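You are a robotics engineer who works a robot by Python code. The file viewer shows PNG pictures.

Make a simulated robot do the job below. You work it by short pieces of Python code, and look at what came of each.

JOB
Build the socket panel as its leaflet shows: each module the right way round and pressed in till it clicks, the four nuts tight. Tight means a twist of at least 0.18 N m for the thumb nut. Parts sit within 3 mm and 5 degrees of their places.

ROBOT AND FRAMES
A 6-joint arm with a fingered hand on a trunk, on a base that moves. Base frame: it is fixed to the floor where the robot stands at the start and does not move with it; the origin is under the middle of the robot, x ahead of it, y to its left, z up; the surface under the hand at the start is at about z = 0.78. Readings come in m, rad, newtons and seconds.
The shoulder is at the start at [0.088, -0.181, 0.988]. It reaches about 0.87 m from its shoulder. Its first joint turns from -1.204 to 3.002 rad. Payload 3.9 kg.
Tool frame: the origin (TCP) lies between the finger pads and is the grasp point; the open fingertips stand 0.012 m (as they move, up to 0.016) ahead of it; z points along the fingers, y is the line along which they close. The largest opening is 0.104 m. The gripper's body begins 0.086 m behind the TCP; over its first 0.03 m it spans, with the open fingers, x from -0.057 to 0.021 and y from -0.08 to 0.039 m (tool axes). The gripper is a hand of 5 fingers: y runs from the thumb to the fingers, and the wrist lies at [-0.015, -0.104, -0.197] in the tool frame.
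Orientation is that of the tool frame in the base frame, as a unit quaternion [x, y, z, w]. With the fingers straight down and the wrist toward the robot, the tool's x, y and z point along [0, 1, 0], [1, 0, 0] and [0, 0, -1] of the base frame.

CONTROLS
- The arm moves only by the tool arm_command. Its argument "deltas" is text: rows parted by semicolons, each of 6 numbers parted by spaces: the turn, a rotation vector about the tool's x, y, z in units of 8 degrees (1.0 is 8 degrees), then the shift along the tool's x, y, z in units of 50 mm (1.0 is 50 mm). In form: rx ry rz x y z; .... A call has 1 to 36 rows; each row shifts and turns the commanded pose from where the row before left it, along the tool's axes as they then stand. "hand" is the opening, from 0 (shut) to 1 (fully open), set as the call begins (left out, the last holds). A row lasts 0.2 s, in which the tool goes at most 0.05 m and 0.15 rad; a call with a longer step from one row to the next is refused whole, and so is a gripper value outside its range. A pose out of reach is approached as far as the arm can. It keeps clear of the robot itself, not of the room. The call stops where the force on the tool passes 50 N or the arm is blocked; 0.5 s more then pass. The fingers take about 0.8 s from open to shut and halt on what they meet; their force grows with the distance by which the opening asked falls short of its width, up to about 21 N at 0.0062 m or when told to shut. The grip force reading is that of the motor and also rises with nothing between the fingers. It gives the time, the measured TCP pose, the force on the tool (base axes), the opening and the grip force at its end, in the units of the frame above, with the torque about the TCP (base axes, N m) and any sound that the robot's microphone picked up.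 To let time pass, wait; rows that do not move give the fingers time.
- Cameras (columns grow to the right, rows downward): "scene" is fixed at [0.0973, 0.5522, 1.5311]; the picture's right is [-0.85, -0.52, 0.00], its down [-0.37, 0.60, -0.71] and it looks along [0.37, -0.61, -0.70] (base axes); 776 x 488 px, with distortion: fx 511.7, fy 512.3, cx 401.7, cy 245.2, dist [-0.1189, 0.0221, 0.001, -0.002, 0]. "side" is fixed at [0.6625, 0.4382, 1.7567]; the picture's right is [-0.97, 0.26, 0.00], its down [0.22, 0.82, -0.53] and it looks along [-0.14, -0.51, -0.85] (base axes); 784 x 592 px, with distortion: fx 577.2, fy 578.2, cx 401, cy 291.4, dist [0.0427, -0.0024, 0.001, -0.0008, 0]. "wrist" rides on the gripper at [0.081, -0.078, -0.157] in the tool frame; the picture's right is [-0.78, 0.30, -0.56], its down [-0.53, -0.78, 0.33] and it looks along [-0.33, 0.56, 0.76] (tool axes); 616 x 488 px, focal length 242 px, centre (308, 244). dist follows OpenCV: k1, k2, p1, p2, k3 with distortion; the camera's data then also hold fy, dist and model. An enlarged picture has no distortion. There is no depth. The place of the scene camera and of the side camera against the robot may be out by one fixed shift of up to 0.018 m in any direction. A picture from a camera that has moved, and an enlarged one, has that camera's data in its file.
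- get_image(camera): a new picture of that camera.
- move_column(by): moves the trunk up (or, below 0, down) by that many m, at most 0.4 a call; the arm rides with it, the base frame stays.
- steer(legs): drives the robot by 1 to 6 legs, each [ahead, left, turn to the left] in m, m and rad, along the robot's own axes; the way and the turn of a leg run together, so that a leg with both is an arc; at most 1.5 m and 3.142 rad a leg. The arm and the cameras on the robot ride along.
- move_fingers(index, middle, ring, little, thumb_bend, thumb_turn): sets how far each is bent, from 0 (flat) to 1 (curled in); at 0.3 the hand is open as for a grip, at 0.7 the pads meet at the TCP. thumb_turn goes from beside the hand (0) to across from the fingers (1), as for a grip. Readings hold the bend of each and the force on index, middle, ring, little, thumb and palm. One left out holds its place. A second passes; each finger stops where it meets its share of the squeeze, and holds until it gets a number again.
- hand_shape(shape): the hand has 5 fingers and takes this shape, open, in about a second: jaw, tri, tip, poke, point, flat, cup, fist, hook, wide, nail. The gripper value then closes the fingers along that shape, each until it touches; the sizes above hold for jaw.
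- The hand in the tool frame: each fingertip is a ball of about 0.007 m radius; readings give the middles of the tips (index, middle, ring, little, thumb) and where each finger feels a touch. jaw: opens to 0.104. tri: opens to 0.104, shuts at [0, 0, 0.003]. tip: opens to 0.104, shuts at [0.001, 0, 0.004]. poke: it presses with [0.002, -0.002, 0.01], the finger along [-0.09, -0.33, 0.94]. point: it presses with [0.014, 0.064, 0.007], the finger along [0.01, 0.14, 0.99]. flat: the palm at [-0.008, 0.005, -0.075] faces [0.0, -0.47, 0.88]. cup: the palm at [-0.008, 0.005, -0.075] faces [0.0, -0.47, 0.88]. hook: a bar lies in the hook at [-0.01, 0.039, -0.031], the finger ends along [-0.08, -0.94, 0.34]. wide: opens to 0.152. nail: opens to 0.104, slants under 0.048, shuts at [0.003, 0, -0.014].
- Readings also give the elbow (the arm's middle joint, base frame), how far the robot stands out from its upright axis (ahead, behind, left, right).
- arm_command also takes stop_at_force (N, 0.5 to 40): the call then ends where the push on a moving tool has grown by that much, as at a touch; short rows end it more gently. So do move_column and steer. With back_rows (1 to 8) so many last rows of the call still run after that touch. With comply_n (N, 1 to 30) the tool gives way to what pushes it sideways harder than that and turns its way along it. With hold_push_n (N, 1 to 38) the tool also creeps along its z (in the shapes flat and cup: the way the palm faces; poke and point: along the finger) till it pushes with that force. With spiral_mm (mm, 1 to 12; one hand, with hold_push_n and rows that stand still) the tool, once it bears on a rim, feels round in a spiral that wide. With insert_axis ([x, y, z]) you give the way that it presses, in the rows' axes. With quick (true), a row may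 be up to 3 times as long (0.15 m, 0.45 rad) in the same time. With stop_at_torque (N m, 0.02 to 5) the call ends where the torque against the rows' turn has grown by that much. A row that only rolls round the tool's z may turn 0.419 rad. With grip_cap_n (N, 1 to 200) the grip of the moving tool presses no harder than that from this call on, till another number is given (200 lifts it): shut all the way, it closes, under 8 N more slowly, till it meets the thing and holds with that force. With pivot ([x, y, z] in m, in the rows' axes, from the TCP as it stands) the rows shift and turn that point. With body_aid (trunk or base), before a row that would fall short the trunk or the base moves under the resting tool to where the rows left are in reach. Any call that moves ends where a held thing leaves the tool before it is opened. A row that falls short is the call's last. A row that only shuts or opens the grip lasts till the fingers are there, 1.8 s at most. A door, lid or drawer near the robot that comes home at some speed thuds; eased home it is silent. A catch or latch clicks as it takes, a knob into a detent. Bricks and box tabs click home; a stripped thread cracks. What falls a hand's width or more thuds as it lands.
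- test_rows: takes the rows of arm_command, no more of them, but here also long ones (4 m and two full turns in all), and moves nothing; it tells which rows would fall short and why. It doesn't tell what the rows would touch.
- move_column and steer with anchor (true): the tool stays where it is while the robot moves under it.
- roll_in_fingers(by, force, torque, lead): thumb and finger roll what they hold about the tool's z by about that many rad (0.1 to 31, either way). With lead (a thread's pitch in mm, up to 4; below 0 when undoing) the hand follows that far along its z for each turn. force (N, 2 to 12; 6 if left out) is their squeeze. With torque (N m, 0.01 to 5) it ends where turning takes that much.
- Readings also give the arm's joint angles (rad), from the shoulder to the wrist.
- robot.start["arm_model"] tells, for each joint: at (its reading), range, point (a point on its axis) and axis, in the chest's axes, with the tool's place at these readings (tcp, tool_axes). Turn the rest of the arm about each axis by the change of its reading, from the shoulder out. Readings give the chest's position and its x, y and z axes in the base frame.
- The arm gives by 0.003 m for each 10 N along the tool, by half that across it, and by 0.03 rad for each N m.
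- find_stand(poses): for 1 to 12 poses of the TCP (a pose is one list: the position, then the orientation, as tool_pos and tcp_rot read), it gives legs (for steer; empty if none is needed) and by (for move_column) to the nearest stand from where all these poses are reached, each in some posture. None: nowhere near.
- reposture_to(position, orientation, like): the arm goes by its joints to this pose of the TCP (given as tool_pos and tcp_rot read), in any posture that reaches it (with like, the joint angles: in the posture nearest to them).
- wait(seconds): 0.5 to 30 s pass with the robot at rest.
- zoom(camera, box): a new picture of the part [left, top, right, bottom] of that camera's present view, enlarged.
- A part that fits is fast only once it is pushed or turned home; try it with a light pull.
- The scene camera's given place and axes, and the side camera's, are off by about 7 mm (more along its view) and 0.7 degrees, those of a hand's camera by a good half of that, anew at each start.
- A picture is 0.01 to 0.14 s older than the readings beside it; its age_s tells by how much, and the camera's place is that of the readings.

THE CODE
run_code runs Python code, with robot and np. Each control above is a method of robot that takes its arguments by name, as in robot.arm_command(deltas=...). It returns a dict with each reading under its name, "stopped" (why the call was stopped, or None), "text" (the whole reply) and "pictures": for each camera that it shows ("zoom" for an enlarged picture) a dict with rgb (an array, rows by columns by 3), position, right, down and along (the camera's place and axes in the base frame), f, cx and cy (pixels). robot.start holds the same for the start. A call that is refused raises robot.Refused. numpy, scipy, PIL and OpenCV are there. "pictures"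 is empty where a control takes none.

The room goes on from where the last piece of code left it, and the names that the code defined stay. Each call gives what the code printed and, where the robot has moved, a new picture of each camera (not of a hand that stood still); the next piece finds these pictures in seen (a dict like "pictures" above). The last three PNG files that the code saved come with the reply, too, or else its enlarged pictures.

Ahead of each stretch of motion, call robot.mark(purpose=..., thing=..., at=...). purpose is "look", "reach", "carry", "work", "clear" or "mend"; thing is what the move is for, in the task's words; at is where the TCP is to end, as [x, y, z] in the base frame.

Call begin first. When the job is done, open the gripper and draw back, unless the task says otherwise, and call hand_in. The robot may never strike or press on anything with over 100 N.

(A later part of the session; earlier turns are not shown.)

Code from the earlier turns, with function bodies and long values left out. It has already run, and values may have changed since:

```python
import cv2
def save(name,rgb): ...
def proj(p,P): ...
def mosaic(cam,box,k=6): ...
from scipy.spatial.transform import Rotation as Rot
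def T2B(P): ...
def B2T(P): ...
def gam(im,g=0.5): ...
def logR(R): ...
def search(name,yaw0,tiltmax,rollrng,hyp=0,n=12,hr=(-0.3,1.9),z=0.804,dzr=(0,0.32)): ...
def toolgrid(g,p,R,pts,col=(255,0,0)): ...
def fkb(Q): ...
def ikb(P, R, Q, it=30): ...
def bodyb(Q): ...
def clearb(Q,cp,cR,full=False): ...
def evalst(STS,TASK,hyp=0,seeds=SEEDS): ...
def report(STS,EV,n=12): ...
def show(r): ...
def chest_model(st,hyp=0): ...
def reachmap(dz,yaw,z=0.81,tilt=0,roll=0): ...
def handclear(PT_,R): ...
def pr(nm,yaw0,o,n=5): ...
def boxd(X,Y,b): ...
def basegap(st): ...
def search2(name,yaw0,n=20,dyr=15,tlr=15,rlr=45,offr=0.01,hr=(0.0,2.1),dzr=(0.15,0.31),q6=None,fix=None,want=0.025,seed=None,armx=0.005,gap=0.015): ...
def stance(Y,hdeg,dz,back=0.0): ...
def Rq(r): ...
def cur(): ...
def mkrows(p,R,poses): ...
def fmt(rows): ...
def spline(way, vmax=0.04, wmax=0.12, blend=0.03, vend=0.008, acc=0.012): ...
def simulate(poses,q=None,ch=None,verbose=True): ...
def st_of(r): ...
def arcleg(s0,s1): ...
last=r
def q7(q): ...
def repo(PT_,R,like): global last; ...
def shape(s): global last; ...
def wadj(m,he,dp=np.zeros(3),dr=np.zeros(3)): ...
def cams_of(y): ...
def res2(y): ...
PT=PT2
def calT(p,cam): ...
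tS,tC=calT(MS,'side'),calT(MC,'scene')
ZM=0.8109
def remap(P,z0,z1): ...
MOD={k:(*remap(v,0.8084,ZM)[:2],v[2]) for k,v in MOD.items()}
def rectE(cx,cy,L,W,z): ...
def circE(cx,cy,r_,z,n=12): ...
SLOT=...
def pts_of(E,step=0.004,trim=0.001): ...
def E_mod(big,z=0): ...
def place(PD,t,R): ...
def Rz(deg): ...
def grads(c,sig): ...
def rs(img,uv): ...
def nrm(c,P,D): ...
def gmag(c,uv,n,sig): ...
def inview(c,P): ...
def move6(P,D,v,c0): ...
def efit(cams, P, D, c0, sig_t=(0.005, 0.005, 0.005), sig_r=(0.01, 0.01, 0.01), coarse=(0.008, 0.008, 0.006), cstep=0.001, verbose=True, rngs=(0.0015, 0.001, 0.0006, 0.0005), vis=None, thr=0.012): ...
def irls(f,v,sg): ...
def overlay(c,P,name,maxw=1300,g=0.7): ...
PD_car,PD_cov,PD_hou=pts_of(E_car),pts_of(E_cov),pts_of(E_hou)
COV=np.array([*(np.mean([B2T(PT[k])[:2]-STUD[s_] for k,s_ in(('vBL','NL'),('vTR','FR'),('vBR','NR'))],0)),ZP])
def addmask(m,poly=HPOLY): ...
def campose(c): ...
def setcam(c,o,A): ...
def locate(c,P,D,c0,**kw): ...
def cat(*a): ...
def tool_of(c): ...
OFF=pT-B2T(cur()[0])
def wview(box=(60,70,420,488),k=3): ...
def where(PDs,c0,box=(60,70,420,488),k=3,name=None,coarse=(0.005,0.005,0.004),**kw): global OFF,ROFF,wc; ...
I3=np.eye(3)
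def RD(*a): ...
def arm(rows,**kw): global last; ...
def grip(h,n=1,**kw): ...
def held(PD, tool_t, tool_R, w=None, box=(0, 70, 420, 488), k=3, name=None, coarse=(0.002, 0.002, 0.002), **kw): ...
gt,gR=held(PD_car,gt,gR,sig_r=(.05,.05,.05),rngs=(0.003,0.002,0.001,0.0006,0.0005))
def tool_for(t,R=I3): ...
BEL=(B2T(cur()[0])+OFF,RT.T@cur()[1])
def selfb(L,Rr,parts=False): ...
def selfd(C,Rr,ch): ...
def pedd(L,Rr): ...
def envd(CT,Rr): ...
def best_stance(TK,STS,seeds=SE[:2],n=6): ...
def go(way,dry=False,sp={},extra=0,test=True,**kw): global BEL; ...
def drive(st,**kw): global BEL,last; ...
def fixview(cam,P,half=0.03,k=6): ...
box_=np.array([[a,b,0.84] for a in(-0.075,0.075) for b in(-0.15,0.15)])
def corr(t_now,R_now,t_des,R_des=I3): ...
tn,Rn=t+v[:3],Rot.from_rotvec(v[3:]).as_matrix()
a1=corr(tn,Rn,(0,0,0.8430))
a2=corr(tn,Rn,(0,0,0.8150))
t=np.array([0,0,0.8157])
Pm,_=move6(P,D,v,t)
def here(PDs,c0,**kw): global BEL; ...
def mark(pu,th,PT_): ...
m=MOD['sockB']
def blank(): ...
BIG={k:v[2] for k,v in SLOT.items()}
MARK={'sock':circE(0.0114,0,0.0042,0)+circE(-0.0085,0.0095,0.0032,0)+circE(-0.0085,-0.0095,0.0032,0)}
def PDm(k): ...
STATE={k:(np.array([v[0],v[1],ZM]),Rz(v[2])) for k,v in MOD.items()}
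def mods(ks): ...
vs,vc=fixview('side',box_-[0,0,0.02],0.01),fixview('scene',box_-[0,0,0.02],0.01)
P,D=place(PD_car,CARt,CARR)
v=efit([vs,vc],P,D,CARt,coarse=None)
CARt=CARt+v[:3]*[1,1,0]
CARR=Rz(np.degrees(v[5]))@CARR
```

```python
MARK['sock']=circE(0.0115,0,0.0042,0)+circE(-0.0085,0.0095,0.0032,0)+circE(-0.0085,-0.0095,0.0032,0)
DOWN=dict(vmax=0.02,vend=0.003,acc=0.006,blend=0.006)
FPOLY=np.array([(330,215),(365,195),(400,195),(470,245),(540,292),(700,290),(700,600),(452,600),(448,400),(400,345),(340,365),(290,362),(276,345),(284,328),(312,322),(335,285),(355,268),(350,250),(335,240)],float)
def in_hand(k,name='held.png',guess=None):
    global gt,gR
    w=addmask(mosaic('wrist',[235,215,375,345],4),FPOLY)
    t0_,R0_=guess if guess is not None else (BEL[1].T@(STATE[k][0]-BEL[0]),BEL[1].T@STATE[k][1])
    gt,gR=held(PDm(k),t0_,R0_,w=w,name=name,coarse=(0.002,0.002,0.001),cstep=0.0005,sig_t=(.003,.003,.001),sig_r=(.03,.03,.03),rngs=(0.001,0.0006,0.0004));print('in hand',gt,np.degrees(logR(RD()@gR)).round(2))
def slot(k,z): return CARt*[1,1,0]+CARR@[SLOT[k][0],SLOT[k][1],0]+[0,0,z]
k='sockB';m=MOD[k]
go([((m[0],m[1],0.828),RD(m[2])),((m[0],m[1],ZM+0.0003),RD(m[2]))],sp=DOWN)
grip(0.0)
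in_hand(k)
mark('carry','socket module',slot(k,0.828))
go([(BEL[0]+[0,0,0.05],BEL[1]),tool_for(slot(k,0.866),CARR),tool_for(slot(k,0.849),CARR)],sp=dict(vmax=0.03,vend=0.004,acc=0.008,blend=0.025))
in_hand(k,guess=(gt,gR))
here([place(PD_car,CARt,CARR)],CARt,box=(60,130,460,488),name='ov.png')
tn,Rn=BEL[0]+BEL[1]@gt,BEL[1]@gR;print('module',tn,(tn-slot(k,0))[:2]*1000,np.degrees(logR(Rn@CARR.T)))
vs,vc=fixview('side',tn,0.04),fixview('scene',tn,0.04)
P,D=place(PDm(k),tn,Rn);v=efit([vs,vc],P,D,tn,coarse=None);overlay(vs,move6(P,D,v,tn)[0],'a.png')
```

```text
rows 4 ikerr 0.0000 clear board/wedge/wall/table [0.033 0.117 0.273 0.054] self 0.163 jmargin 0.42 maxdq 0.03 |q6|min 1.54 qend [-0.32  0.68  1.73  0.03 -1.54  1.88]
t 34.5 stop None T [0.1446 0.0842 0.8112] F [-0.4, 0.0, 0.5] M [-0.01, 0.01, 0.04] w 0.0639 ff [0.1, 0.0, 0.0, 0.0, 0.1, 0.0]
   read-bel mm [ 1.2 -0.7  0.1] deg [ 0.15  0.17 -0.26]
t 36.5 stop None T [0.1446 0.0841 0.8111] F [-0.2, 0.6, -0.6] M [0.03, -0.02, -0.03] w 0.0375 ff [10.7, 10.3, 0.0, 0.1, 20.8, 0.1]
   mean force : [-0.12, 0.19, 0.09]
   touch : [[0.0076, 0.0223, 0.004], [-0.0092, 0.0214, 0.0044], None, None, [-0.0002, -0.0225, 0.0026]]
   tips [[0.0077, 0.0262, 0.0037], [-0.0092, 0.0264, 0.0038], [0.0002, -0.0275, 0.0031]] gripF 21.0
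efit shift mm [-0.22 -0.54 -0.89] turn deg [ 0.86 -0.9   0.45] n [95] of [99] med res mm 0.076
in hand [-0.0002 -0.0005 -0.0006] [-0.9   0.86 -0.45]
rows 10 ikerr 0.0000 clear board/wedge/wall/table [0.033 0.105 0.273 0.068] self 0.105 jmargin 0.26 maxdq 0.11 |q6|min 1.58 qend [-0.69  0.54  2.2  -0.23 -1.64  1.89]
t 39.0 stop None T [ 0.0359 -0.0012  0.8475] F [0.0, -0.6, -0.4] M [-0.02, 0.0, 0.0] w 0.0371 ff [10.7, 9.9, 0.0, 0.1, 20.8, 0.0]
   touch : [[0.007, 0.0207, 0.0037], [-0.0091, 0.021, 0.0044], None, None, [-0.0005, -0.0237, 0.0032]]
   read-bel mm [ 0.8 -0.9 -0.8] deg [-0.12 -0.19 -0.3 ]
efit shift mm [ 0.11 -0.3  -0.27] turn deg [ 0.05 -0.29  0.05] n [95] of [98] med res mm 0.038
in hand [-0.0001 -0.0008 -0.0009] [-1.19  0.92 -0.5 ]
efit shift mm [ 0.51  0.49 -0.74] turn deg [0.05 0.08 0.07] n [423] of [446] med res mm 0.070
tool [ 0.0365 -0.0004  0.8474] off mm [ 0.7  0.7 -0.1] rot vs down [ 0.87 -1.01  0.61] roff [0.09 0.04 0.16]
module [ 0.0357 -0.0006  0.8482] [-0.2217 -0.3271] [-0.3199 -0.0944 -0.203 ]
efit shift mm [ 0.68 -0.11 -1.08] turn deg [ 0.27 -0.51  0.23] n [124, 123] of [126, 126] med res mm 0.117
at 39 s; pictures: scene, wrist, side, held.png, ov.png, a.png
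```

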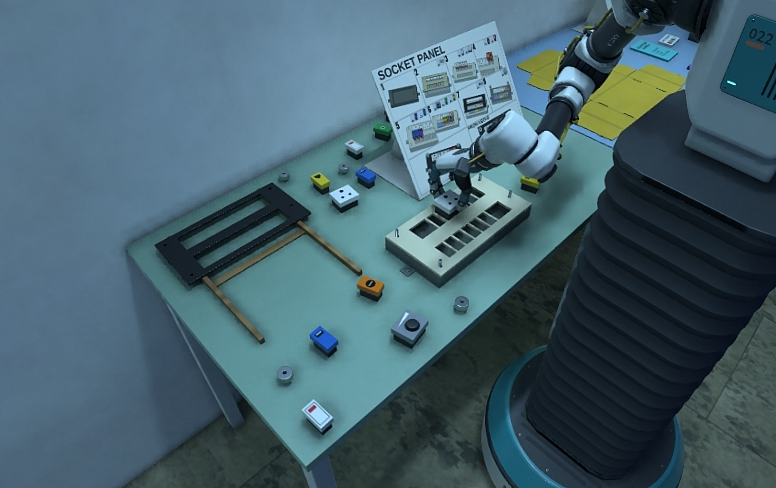

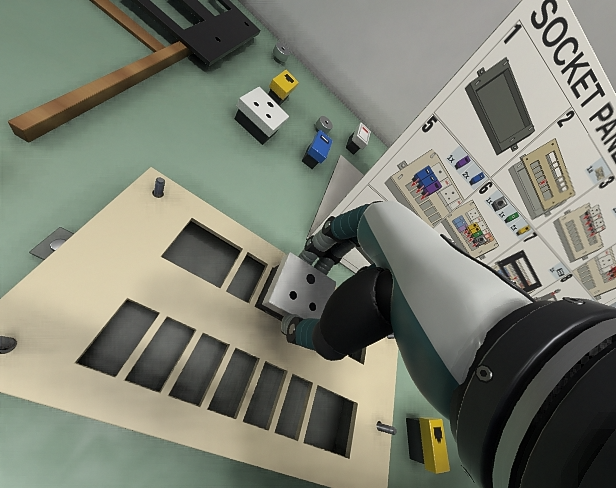

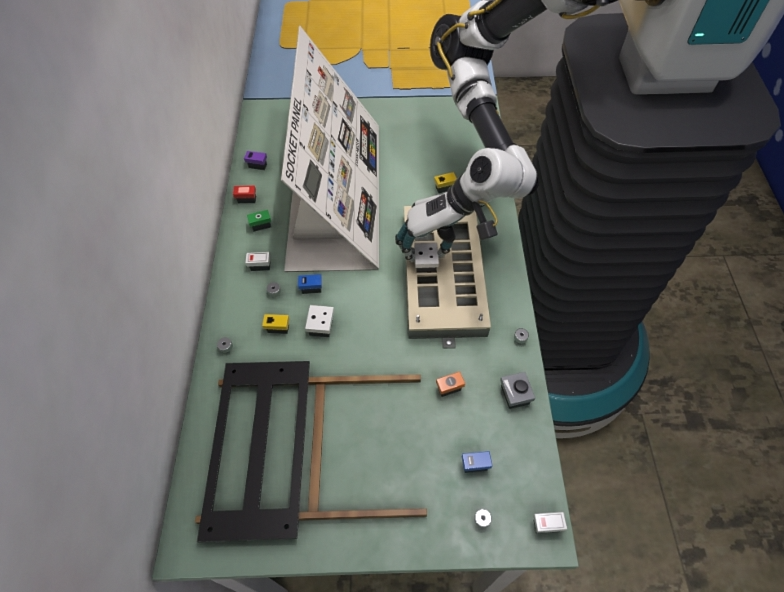

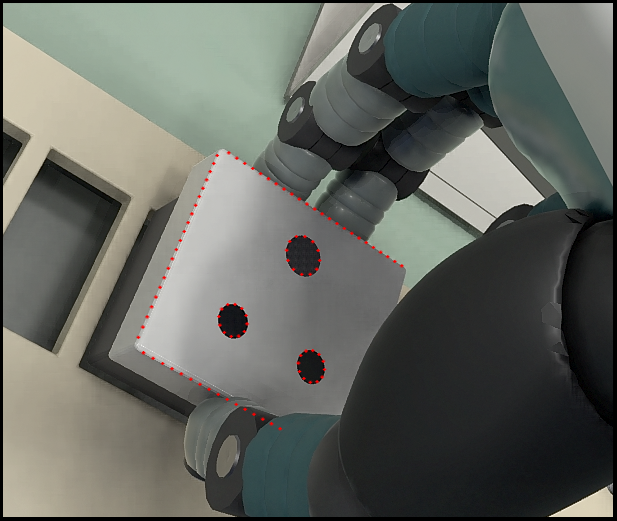

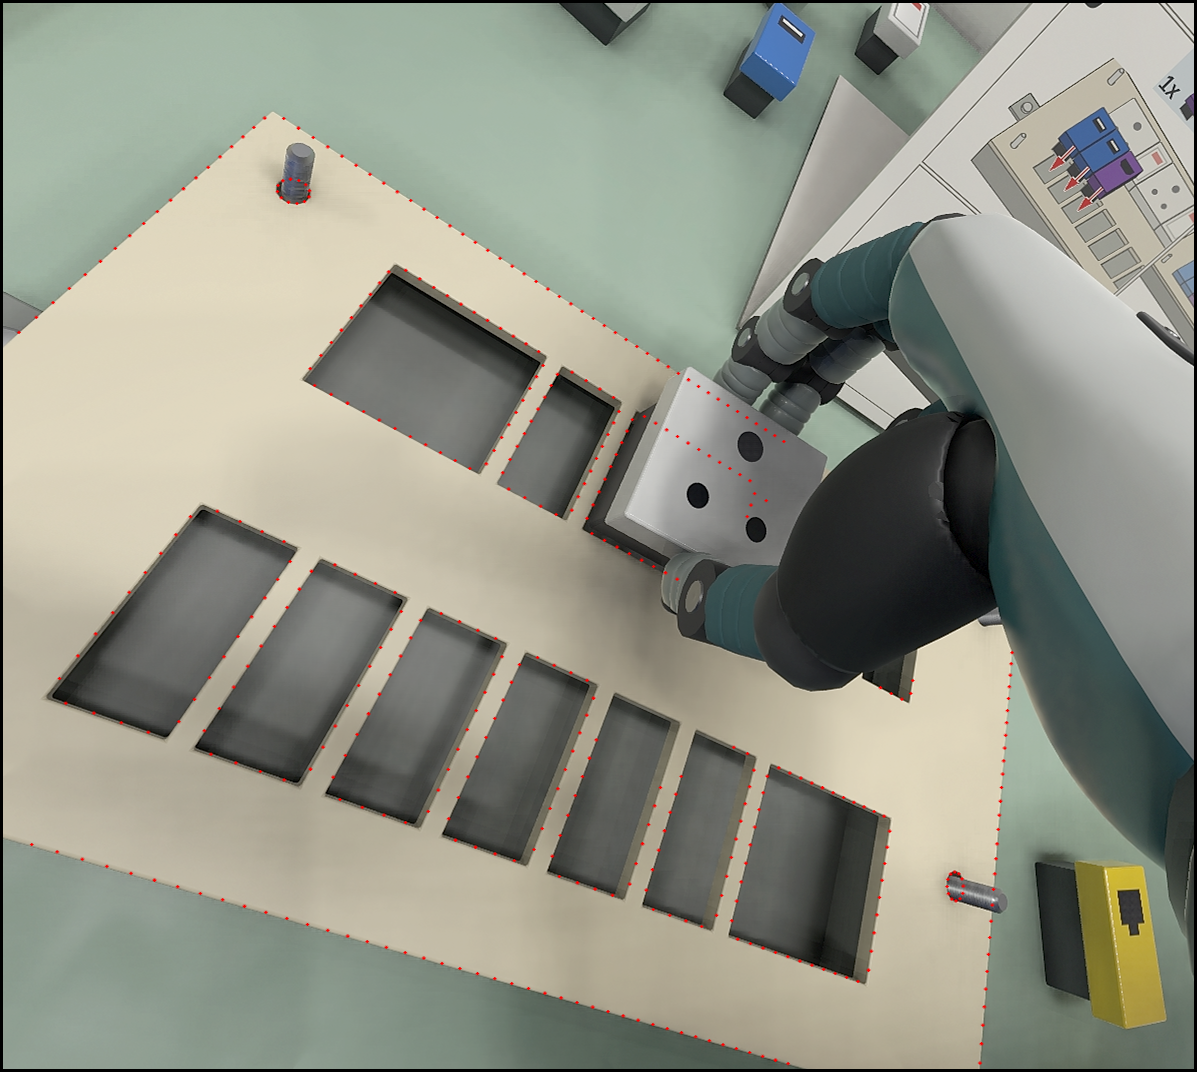

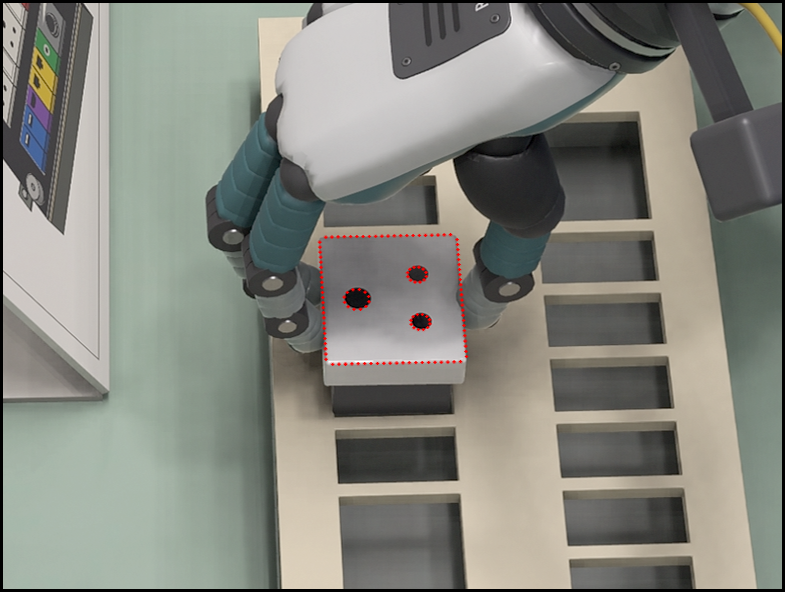

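```python
def mod_now(k,guess=None,name='m.png',cams=('side','scene'),coarse=None,sig_t=(.003,.003,.002),sig_r=(.02,.02,.02),PD=None):
    # pose of a module in or near the hand, from all cameras (the wrist camera must have been located by here())
    tn,Rn=(BEL[0]+BEL[1]@gt,BEL[1]@gR) if guess is None else guess
    cs=[fixview(c,tn,0.04) for c in cams]+[setcam(addmask(mosaic('wrist',[235,215,375,345],4),FPOLY),*campose(wc))]
    P,D=place(PDm(k) if PD is None else PD,tn,Rn);v=efit(cs,P,D,tn,coarse=coarse,cstep=0.0005,sig_t=sig_t,sig_r=sig_r,rngs=(0.0012,0.0008,0.0005,0.0004));tn,Rn=tn+v[:3],Rot.from_rotvec(v[3:]).as_matrix()@Rn
    print('module',tn,'off slot mm',((tn-slot(k,0))[:2]*1000).round(2),'deg',np.degrees(logR(Rn@CARR.T)).round(2))
    P,_=place(PDm(k),tn,Rn);ims=[]
    for c in cs:
        uv=proj(c,tn);s_=6500/(c['f']/((tn-c['position'])@c['along']))
        im=cv2.warpAffine(gam(c['rgb'],0.7),np.float32([[s_,0,230-s_*uv[0]],[0,s_,200-s_*uv[1]]]),(460,460),flags=cv2.INTER_CUBIC)
        for u,w_ in (proj(c,P)-uv)*s_+[230,200]: cv2.circle(im,(int(round(u*8)),int(round(w_*8))),7,(255,0,0),-1,cv2.LINE_AA,3)
        ims.append(im)
    save(name,np.hstack(ims));return tn,Rn
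tn,Rn=mod_now(k,(tn+v[:3],Rn))
mark('work','socket module',slot(k,0.8276))
go([corr(tn,Rn,slot(k,0.8462),CARR),corr(tn,Rn,slot(k,0.8335),CARR)],sp=dict(vmax=0.004,wmax=0.03,vend=0.002,acc=0.004,blend=0.0),stop_at_force=4,extra=2)
print(last['text'])
```

```text
efit shift mm [-0.   -0.2  -0.12] turn deg [ 0.26 -0.6   0.27] n [124, 122, 96] of [126, 126, 99] med res mm 0.147
module [ 0.0364 -0.0009  0.847 ] off slot mm [ 0.46 -0.63] deg [-0.05 -0.69  0.07]
rows 4 ikerr 0.0000 clear board/wedge/wall/table [0.082 0.105 0.382 0.077] self 0.106 jmargin 0.32 maxdq 0.01 |q6|min 1.60 qend [-0.67  0.5   2.15 -0.24 -1.6   1.88]
t 40.4 stop None T [ 0.0351 -0.0001  0.8337] F [0.5, -0.5, -1.1] M [-0.01, -0.02, -0.03] w 0.0371 ff [10.6, 10.2, 0.1, 0.0, 20.9, 0.0]
   mean force : [0.01, -0.27, -0.63]
   touch : [[0.0084, 0.021, 0.0044], [-0.0094, 0.0208, 0.0043], None, None, [-0.0001, -0.024, 0.0021]]
   read-bel mm [-0.3  0.4 -0.3] deg [-0.01  0.18 -0.08]
time_s: 40.4
tool_pos: [0.454, -0.1954, 0.8337]
tcp_rot: [0.784, 0.621, 0.007, -0.004]
wrist_force: [0.5, -0.5, -1.1]
mean force: [0.01, -0.27, -0.63]
torque: [-0.01, -0.02, -0.03]
width: 0.0371
finger_force: 20.9
shape: tri
bend: [0.56, 0.56, 1.0, 1.0, 0.55, 1.0]
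finger forces: [10.6, 10.2, 0.1, 0.0, 20.9, 0.0]
fingertips: [[0.0077, 0.0262, 0.0037], [-0.0092, 0.0264, 0.0038], [-0.0248, -0.0038, -0.0651], [-0.0368, -0.0049, -0.0712], [0.0002, -0.0275, 0.0031]]
touch: [[0.0084, 0.021, 0.0044], [-0.0094, 0.0208, 0.0043], -, -, [-0.0001, -0.024, 0.0021]]
joint angles: [-0.677, 0.497, 0.0, 2.164, -0.246, -1.604, 1.876]
elbow: [0.2933, -0.4903, 1.067]
joints allow a turn about the tool's z of: [0.524, -0.698]
trunk travel left (down, up): [-0.413, 0.044]
robot x, y, heading: [0.0023, -0.2674, 1.327]
stands out: [0.284, 0.316, 0.284, 0.487]
chest position: [-0.0018, -0.2953, 1.3108]
chest axes: [[0.2355, 0.9719, -0.0048], [-0.9719, 0.2356, 0.0031], [0.0041, 0.004, 1.0]]
at 40 s; pictures: scene, wrist, side, m.png
```

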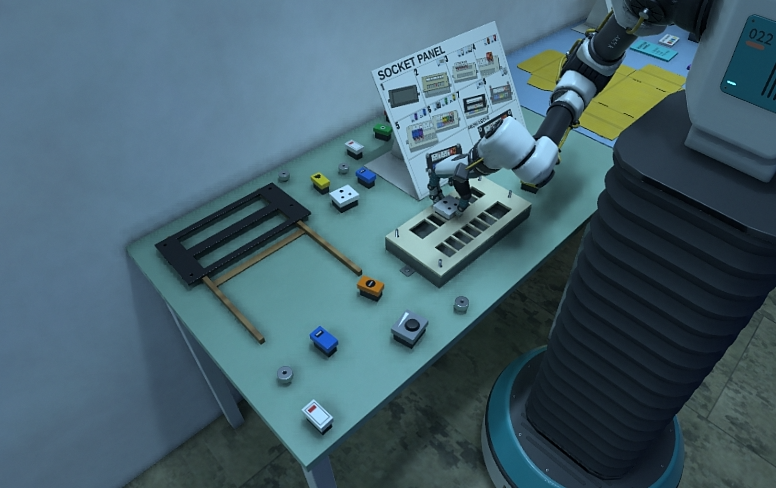

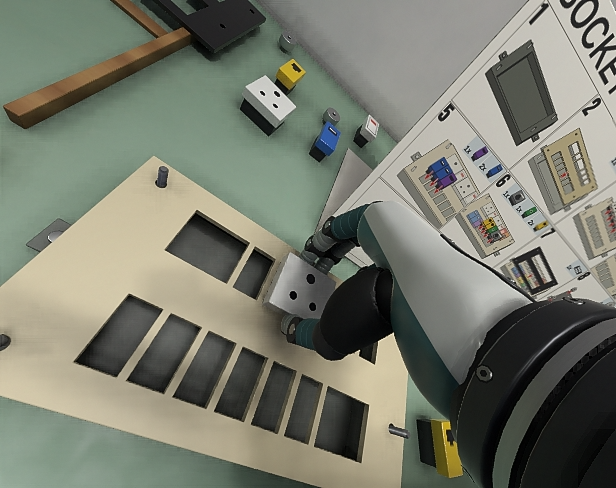

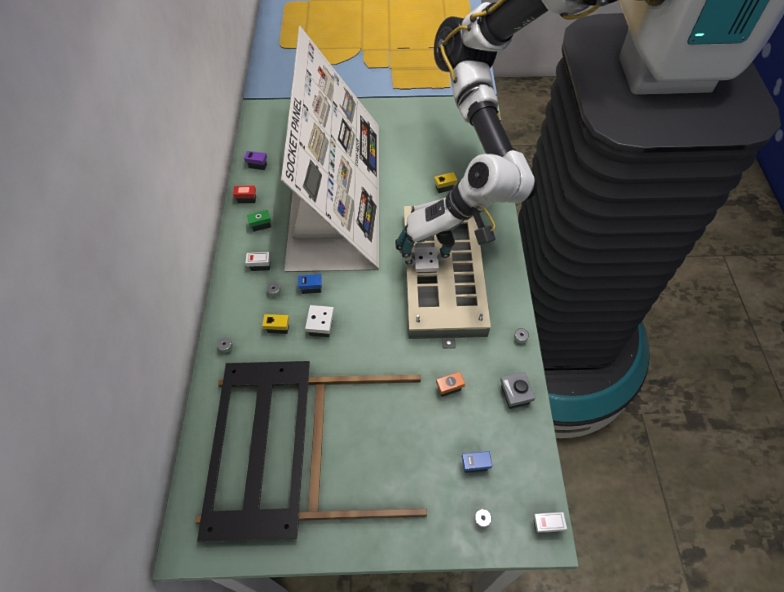

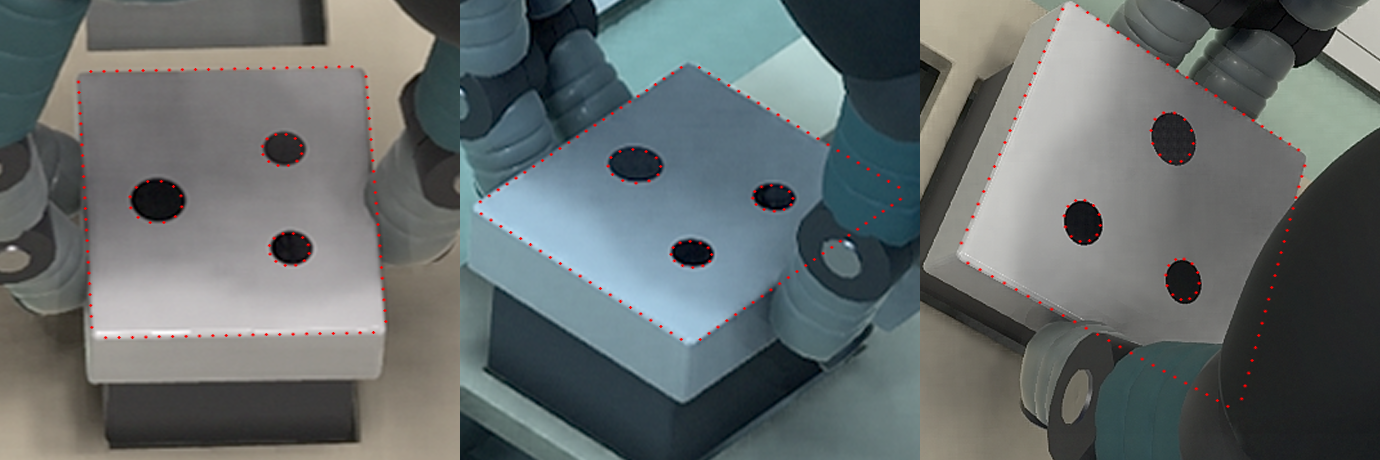

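```python
def push(dz,step=0.001,**kw):
    global BEL
    n=int(round(abs(dz)/step));d=BEL[1].T@np.array([0,0,-dz/n])/0.05
    r=arm([np.r_[0,0,0,d]]*n,**kw)
    BEL=(BEL[0]-[0,0,dz],BEL[1]) if r['stopped'] is None else (np.r_[BEL[0][:2],(B2T(cur()[0])+OFF)[2]],BEL[1]);return r
r=push(0.012,0.001,stop_at_force=16);print(r['text'])
here([place(PD_car,CARt,CARR)],CARt,box=(60,130,460,488))
tn,Rn=mod_now(k,(slot(k,0.828),CARR),coarse=(0.001,0.001,0.004))
```

```text
t 43.3 stop stopped in row 12: the force on the tool changed by as much as was asked; the commanded pose now lies on the row's line, as far along as the tool got T [ 0.0377 -0.0005  0.8286] F [0.3, -0.6, 1.1] M [-0.03, -0.05, -0.02] w 0.037 ff [11.0, 11.0, 0.0, 0.0, 21.3, 0.0]
   touch : [[0.0073, 0.0217, 0.0033], [-0.0104, 0.0209, 0.0042], None, None, [0.0002, -0.0241, 0.0036]]
   stopped in row 12 : the force on the tool changed by as much as was asked; the commanded pose now lies on the row's line, as far along as the tool got
time_s: 43.3
tool_pos: [0.4565, -0.1964, 0.8286]
tcp_rot: [0.784, 0.621, 0.008, -0.005]
wrist_force: [0.3, -0.6, 1.1]
torque: [-0.03, -0.05, -0.02]
width: 0.037
finger_force: 20.8
shape: tri
bend: [0.56, 0.56, 1.0, 1.0, 0.55, 1.0]
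finger forces: [11.0, 11.0, 0.0, 0.0, 21.3, 0.0]
fingertips: [[0.0082, 0.0253, 0.0037], [-0.0094, 0.0253, 0.0034], [-0.0248, -0.0038, -0.0651], [-0.0368, -0.0049, -0.0712], [-0.0002, -0.0286, 0.0032]]
touch: [[0.0073, 0.0217, 0.0033], [-0.0104, 0.0209, 0.0042], -, -, [0.0002, -0.0241, 0.0036]]
joint angles: [-0.674, 0.49, 0.0, 2.15, -0.251, -1.59, 1.876]
elbow: [0.296, -0.4868, 1.0634]
joints allow a turn about the tool's z of: [0.524, -0.698]
trunk travel left (down, up): [-0.413, 0.044]
robot x, y, heading: [0.0023, -0.2674, 1.327]
stands out: [0.284, 0.316, 0.284, 0.488]
chest position: [-0.0019, -0.2952, 1.3107]
chest axes: [[0.2354, 0.9719, -0.0048], [-0.9719, 0.2354, 0.003], [0.0041, 0.004, 1.0]]
stopped in row 12: the force on the tool changed by as much as was asked; the commanded pose now lies on the row's line, as far along as the tool got
efit shift mm [ 0.73 -0.18 -0.04] turn deg [-0.03  0.04 -0.17] n [401] of [426] med res mm 0.060
tool [0.0365 0.0008 0.8297] off mm [-1.2  1.3  1.1] rot vs down [ 1.08 -0.2   0.68] roff [ 0.01 -0.09  0.23]
efit shift mm [0.46 0.3  1.42] turn deg [-0.2   0.58  0.25] n [121, 121, 94] of [126, 126, 97] med res mm 0.182
module [0.0364 0.0001 0.8294] off slot mm [0.46 0.3 ] deg [-0.2   0.58  0.25]
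at 43 s; pictures: scene, wrist, side, m.png
```

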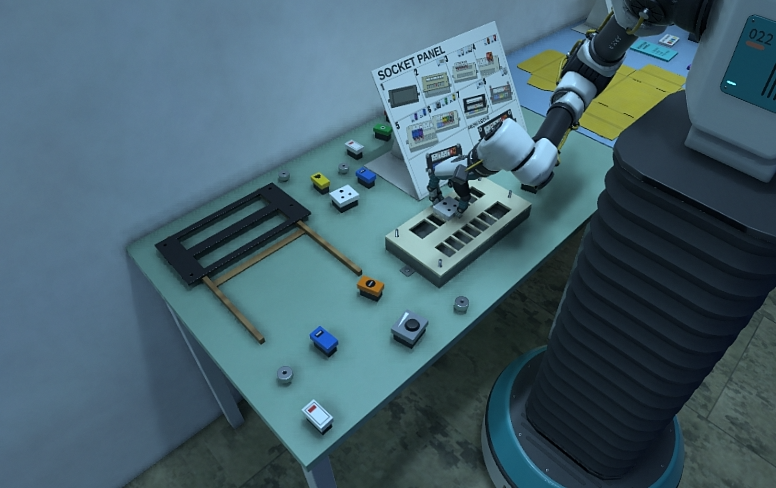

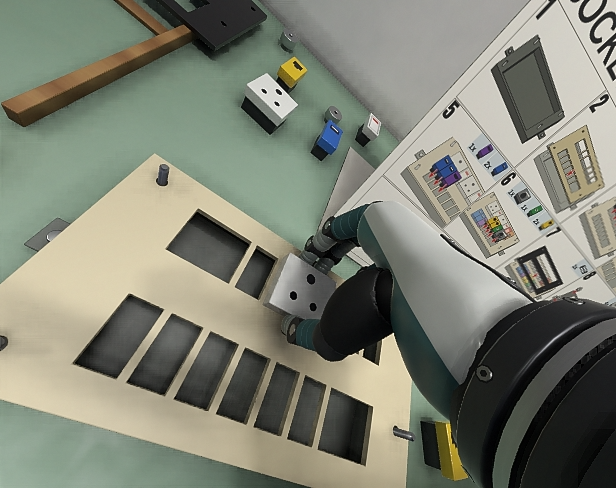

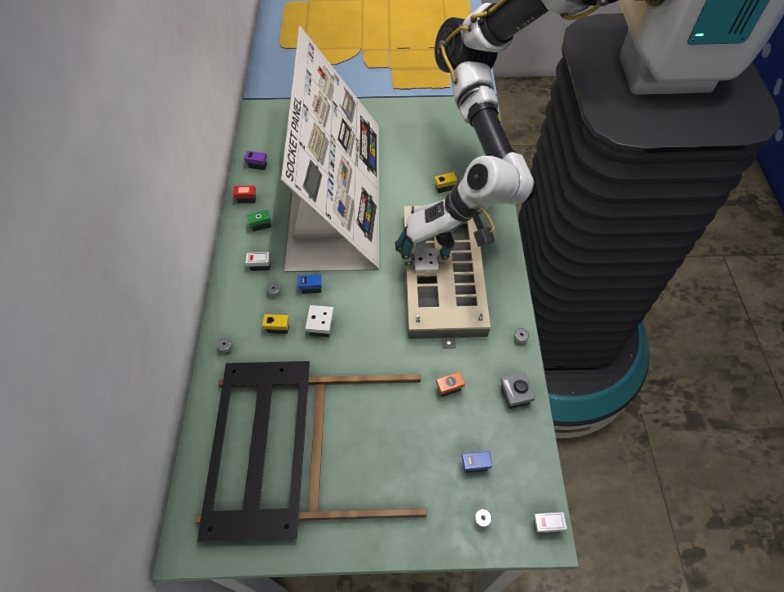

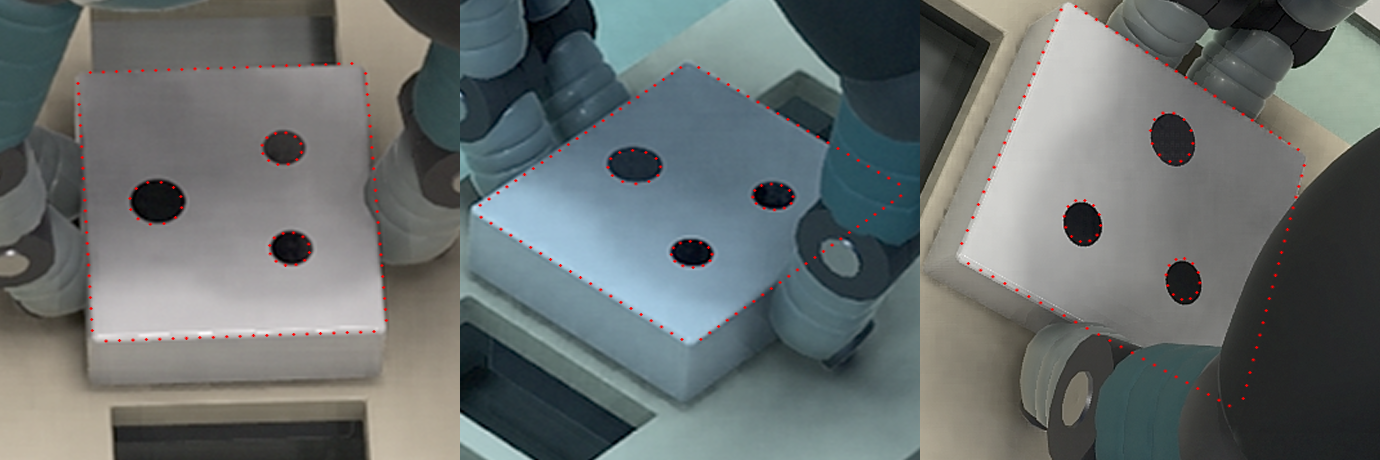

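```python
r=push(0.012,0.0012,stop_at_force=28);print(r['text'])
here([place(PD_car,CARt,CARR)],CARt,box=(60,130,460,488))
tn,Rn=mod_now(k,(slot(k,0.828),CARR),coarse=(0.001,0.001,0.004))
```

```text
t 45.6 stop None T [0.0367 0.001  0.8304] F [-0.3, -4.5, 28.7] M [0.1, 0.29, -0.06] w 0.0372 ff [17.4, 15.0, 0.0, 0.0, 36.8, 0.0]
   touch : [[0.0081, 0.0229, 0.0066], [-0.0111, 0.0228, 0.0045], None, None, [0.0007, -0.0287, 0.0062]]
time_s: 45.6
tool_pos: [0.4558, -0.1947, 0.8304]
tcp_rot: [0.783, 0.621, 0.012, -0.005]
wrist_force: [-0.3, -4.5, 28.7]
torque: [0.1, 0.29, -0.06]
width: 0.0372
finger_force: 21.0
shape: tri
bend: [0.56, 0.56, 1.0, 1.0, 0.55, 1.0]
finger forces: [17.4, 15.0, 0.0, 0.0, 36.8, 0.0]
fingertips: [[0.0082, 0.0253, 0.0037], [-0.0102, 0.0251, 0.0028], [-0.0248, -0.0038, -0.0651], [-0.0368, -0.0049, -0.0712], [-0.0009, -0.0291, 0.0019]]
touch: [[0.0081, 0.0229, 0.0066], [-0.0111, 0.0228, 0.0045], -, -, [0.0007, -0.0287, 0.0062]]
joint angles: [-0.668, 0.489, 0.0, 2.14, -0.253, -1.581, 1.876]
elbow: [0.2914, -0.4912, 1.0637]
joints allow a turn about the tool's z of: [0.698, -0.873]
trunk travel left (down, up): [-0.413, 0.044]
robot x, y, heading: [0.0023, -0.2675, 1.327]
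stands out: [0.284, 0.316, 0.284, 0.487]
chest position: [-0.0055, -0.2979, 1.3104]
chest axes: [[0.2357, 0.9718, -0.0029], [-0.9718, 0.2357, 0.0008], [0.0014, 0.0026, 1.0]]
efit shift mm [0.59 0.58 0.41] turn deg [-0.04  0.02 -0.  ] n [399] of [423] med res mm 0.060
tool [0.0359 0.0009 0.8293] off mm [-0.7 -0.1 -1.1] rot vs down [ 1.39 -0.37  0.72] roff [-0.05  0.03  0.2 ]
efit shift mm [-0.44  0.2   1.49] turn deg [-0.02  0.13  0.38] n [118, 119, 97] of [126, 126, 98] med res mm 0.157
module [ 0.0355 -0.      0.8295] off slot mm [-0.44  0.2 ] deg [-0.02  0.13  0.38]
at 46 s; pictures: scene, wrist, side, m.png
```

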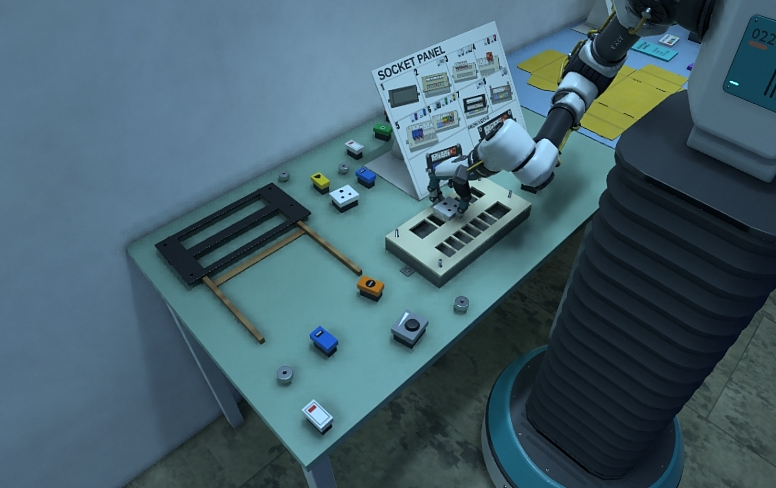

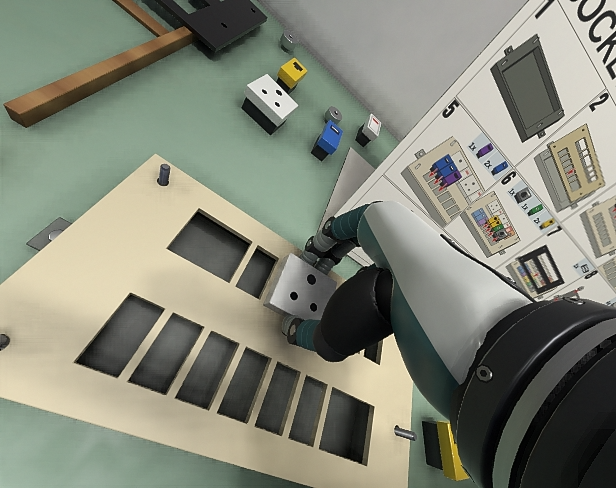

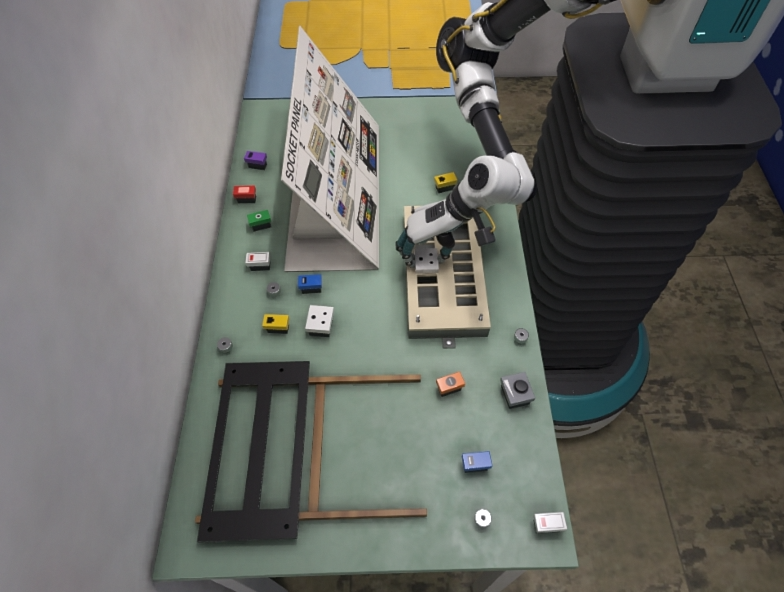

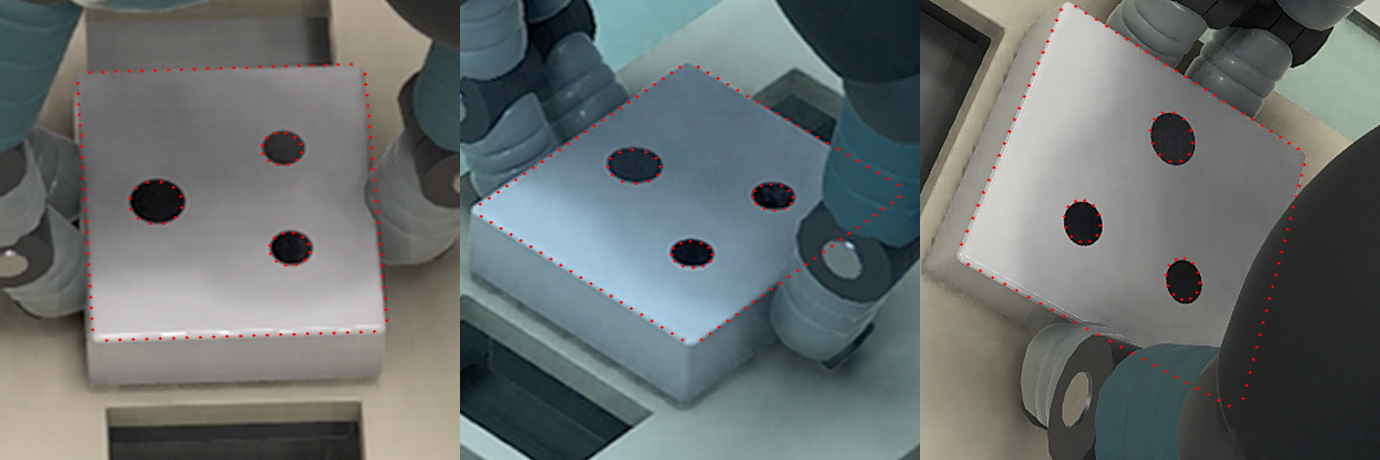

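```python
def vsec2(p,P0,ax,h=0.035,z0=0.805,z1=0.84,res=0.00006,st=0.002):
    s=np.arange(-h,h,res);zs=np.arange(z1,z0,-res)
    Pp=np.array(P0,float)[None,None,:]*[1,1,0]+s[None,:,None]*np.array(ax,float)+zs[:,None,None]*np.array([0,0,1.])
    uv=proj(p,Pp).astype(np.float32);im=cv2.remap(p['rgb'],uv[...,0],uv[...,1],cv2.INTER_CUBIC)
    im=np.clip(im*(125/max(im.mean(),1)),0,255).astype(np.uint8)
    for z_ in np.arange(np.ceil(z0/st)*st,z1,st):
        r=min(int(round((z1-z_)/res)),im.shape[0]-1)
        for c_ in range(50,im.shape[1],40): im[r,c_:c_+4]=(255,255,0)
        cv2.putText(im,'%.3f'%z_,(0,r+4),0,0.4,(255,0,0),1)
    return im
vs,vc=fixview('side',tn,0.04),fixview('scene',tn,0.04);wz=setcam(mosaic('wrist',[240,240,340,330],6),*campose(wc))
u_,v_=Rn[:,0],Rn[:,1]
save('a.png',np.vstack([vsec2(c,tn+v_*0.0254,-u_,z0=0.81,z1=0.834) for c in(vs,vc,wz)]))
tA,RA=STATE['sockA']
save('b.png',np.vstack([vsec2(c,tA+RA[:,1]*0.0254,-RA[:,0],z0=0.79,z1=0.814) for c in(tS,tC)]+[vsec2(tC,tA-RA[:,0]*0.0224,-RA[:,1],z0=0.79,z1=0.814)]))
```

```text
at 46 s; pictures: a.png, b.png
```

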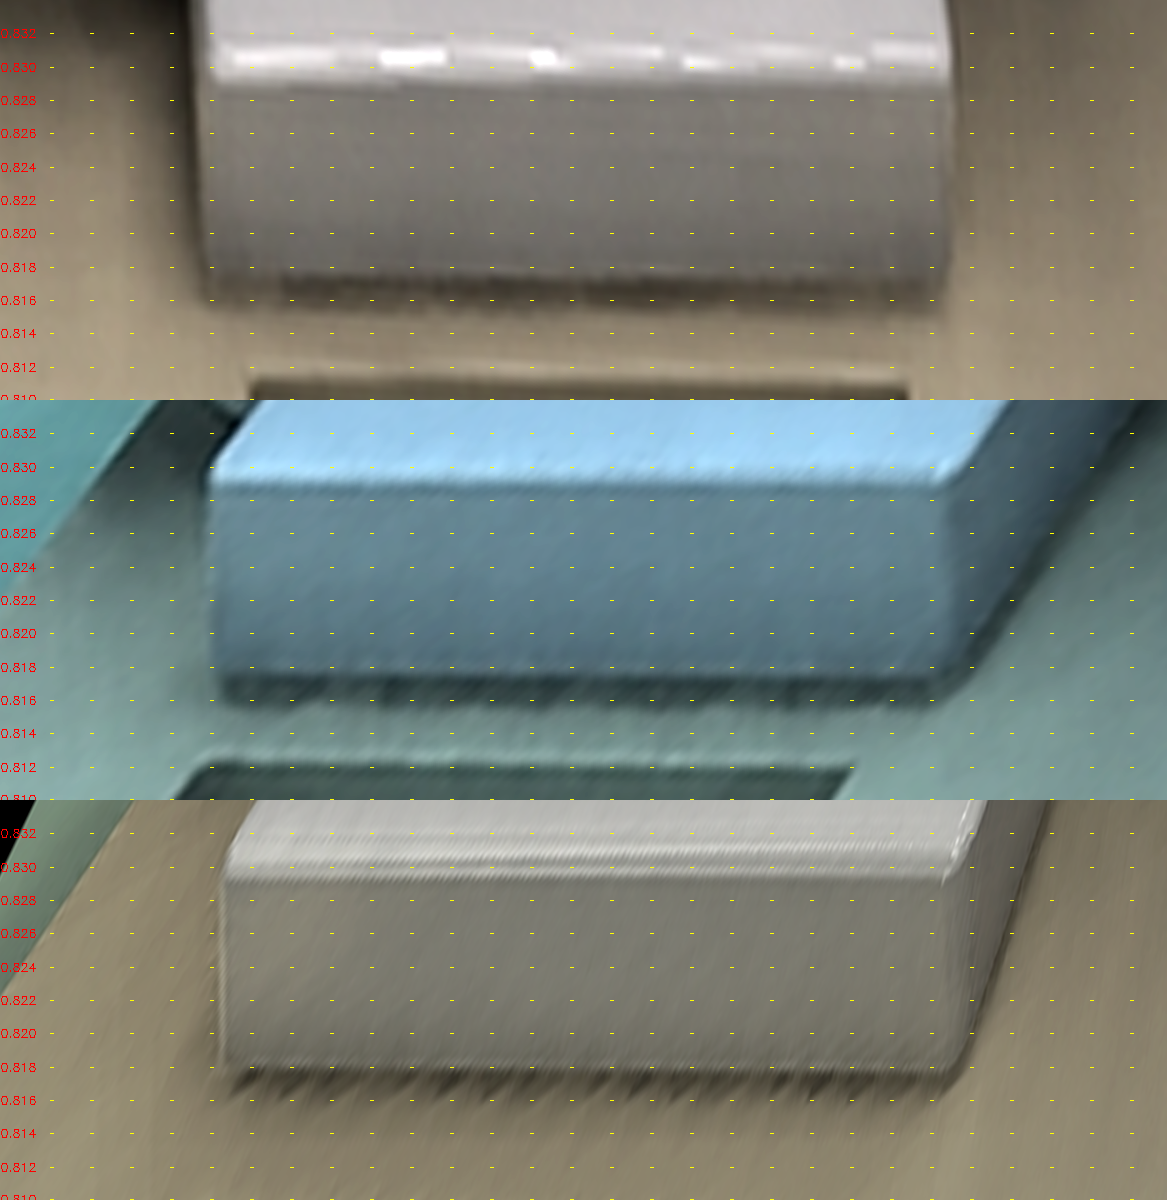

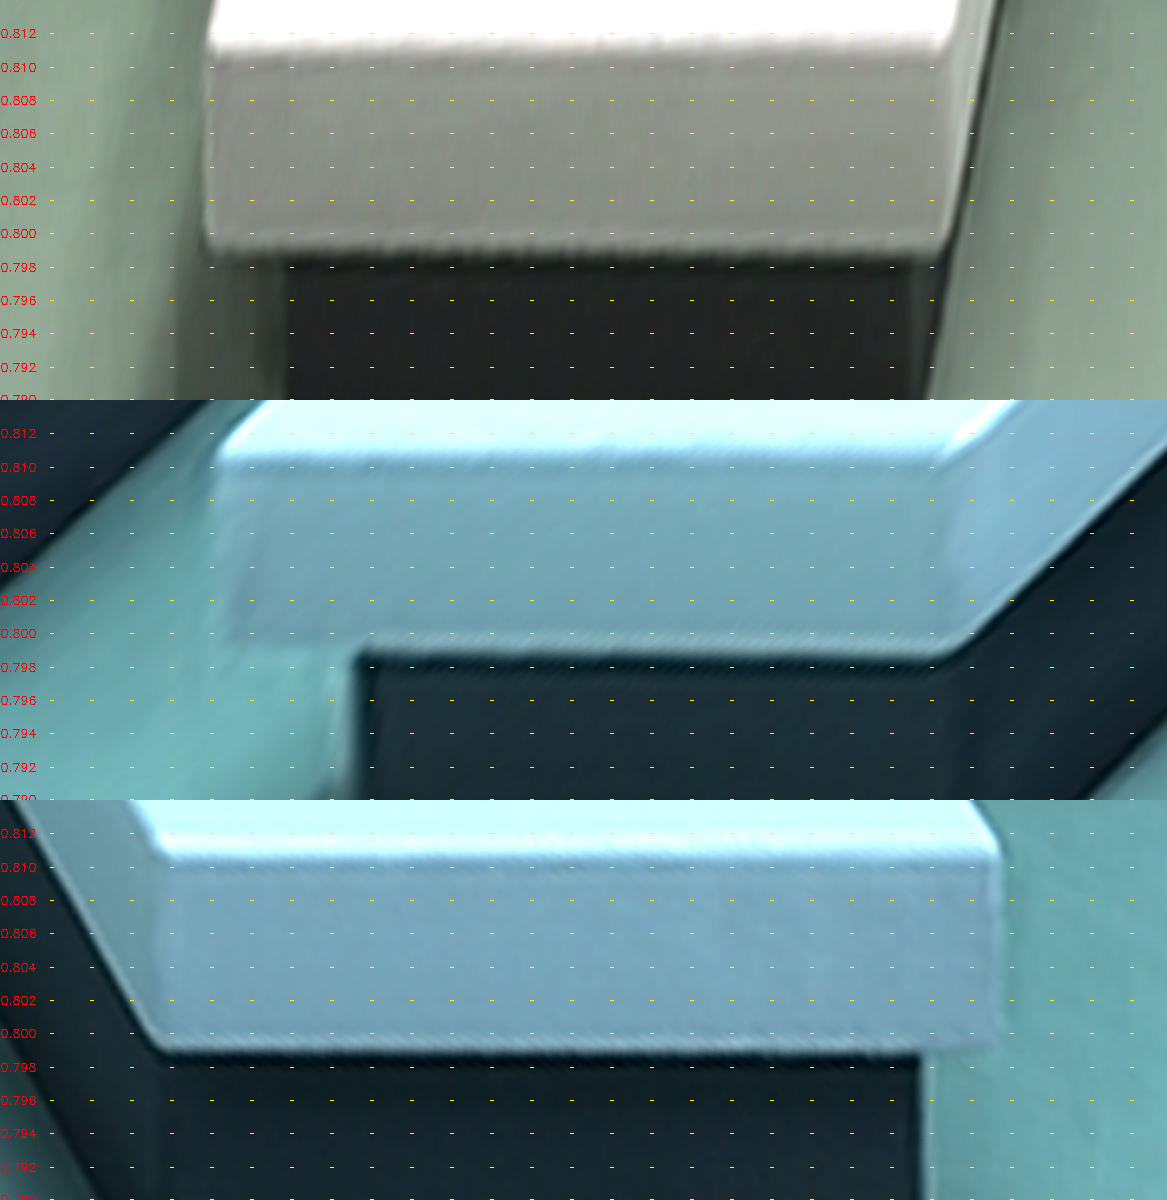

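```python
tips=BEL[0]+np.array(last['fingertips'])[[0,4]]@BEL[1].T;print(tips)
save('a.png',np.vstack([vsec2(c,[0.036,tips[0][1],0],[-1,0,0],h=0.05,z0=0.806,z1=0.846,res=0.00008) for c in(vs,vc)]))
save('b.png',np.hstack([vsec2(c,[tips[1][0]-0.003,tips[1][1],0],ax,h=0.02,z0=0.804,z1=0.846,res=0.00008) for c,ax in((vs,[-1,0,0]),(vc,[-0.76,-0.65,0]))]))
```

```text
[[ 0.0612  0.0096  0.826 ]
 [ 0.0069 -0.0003  0.8272]]
at 46 s; pictures: a.png, b.png
```

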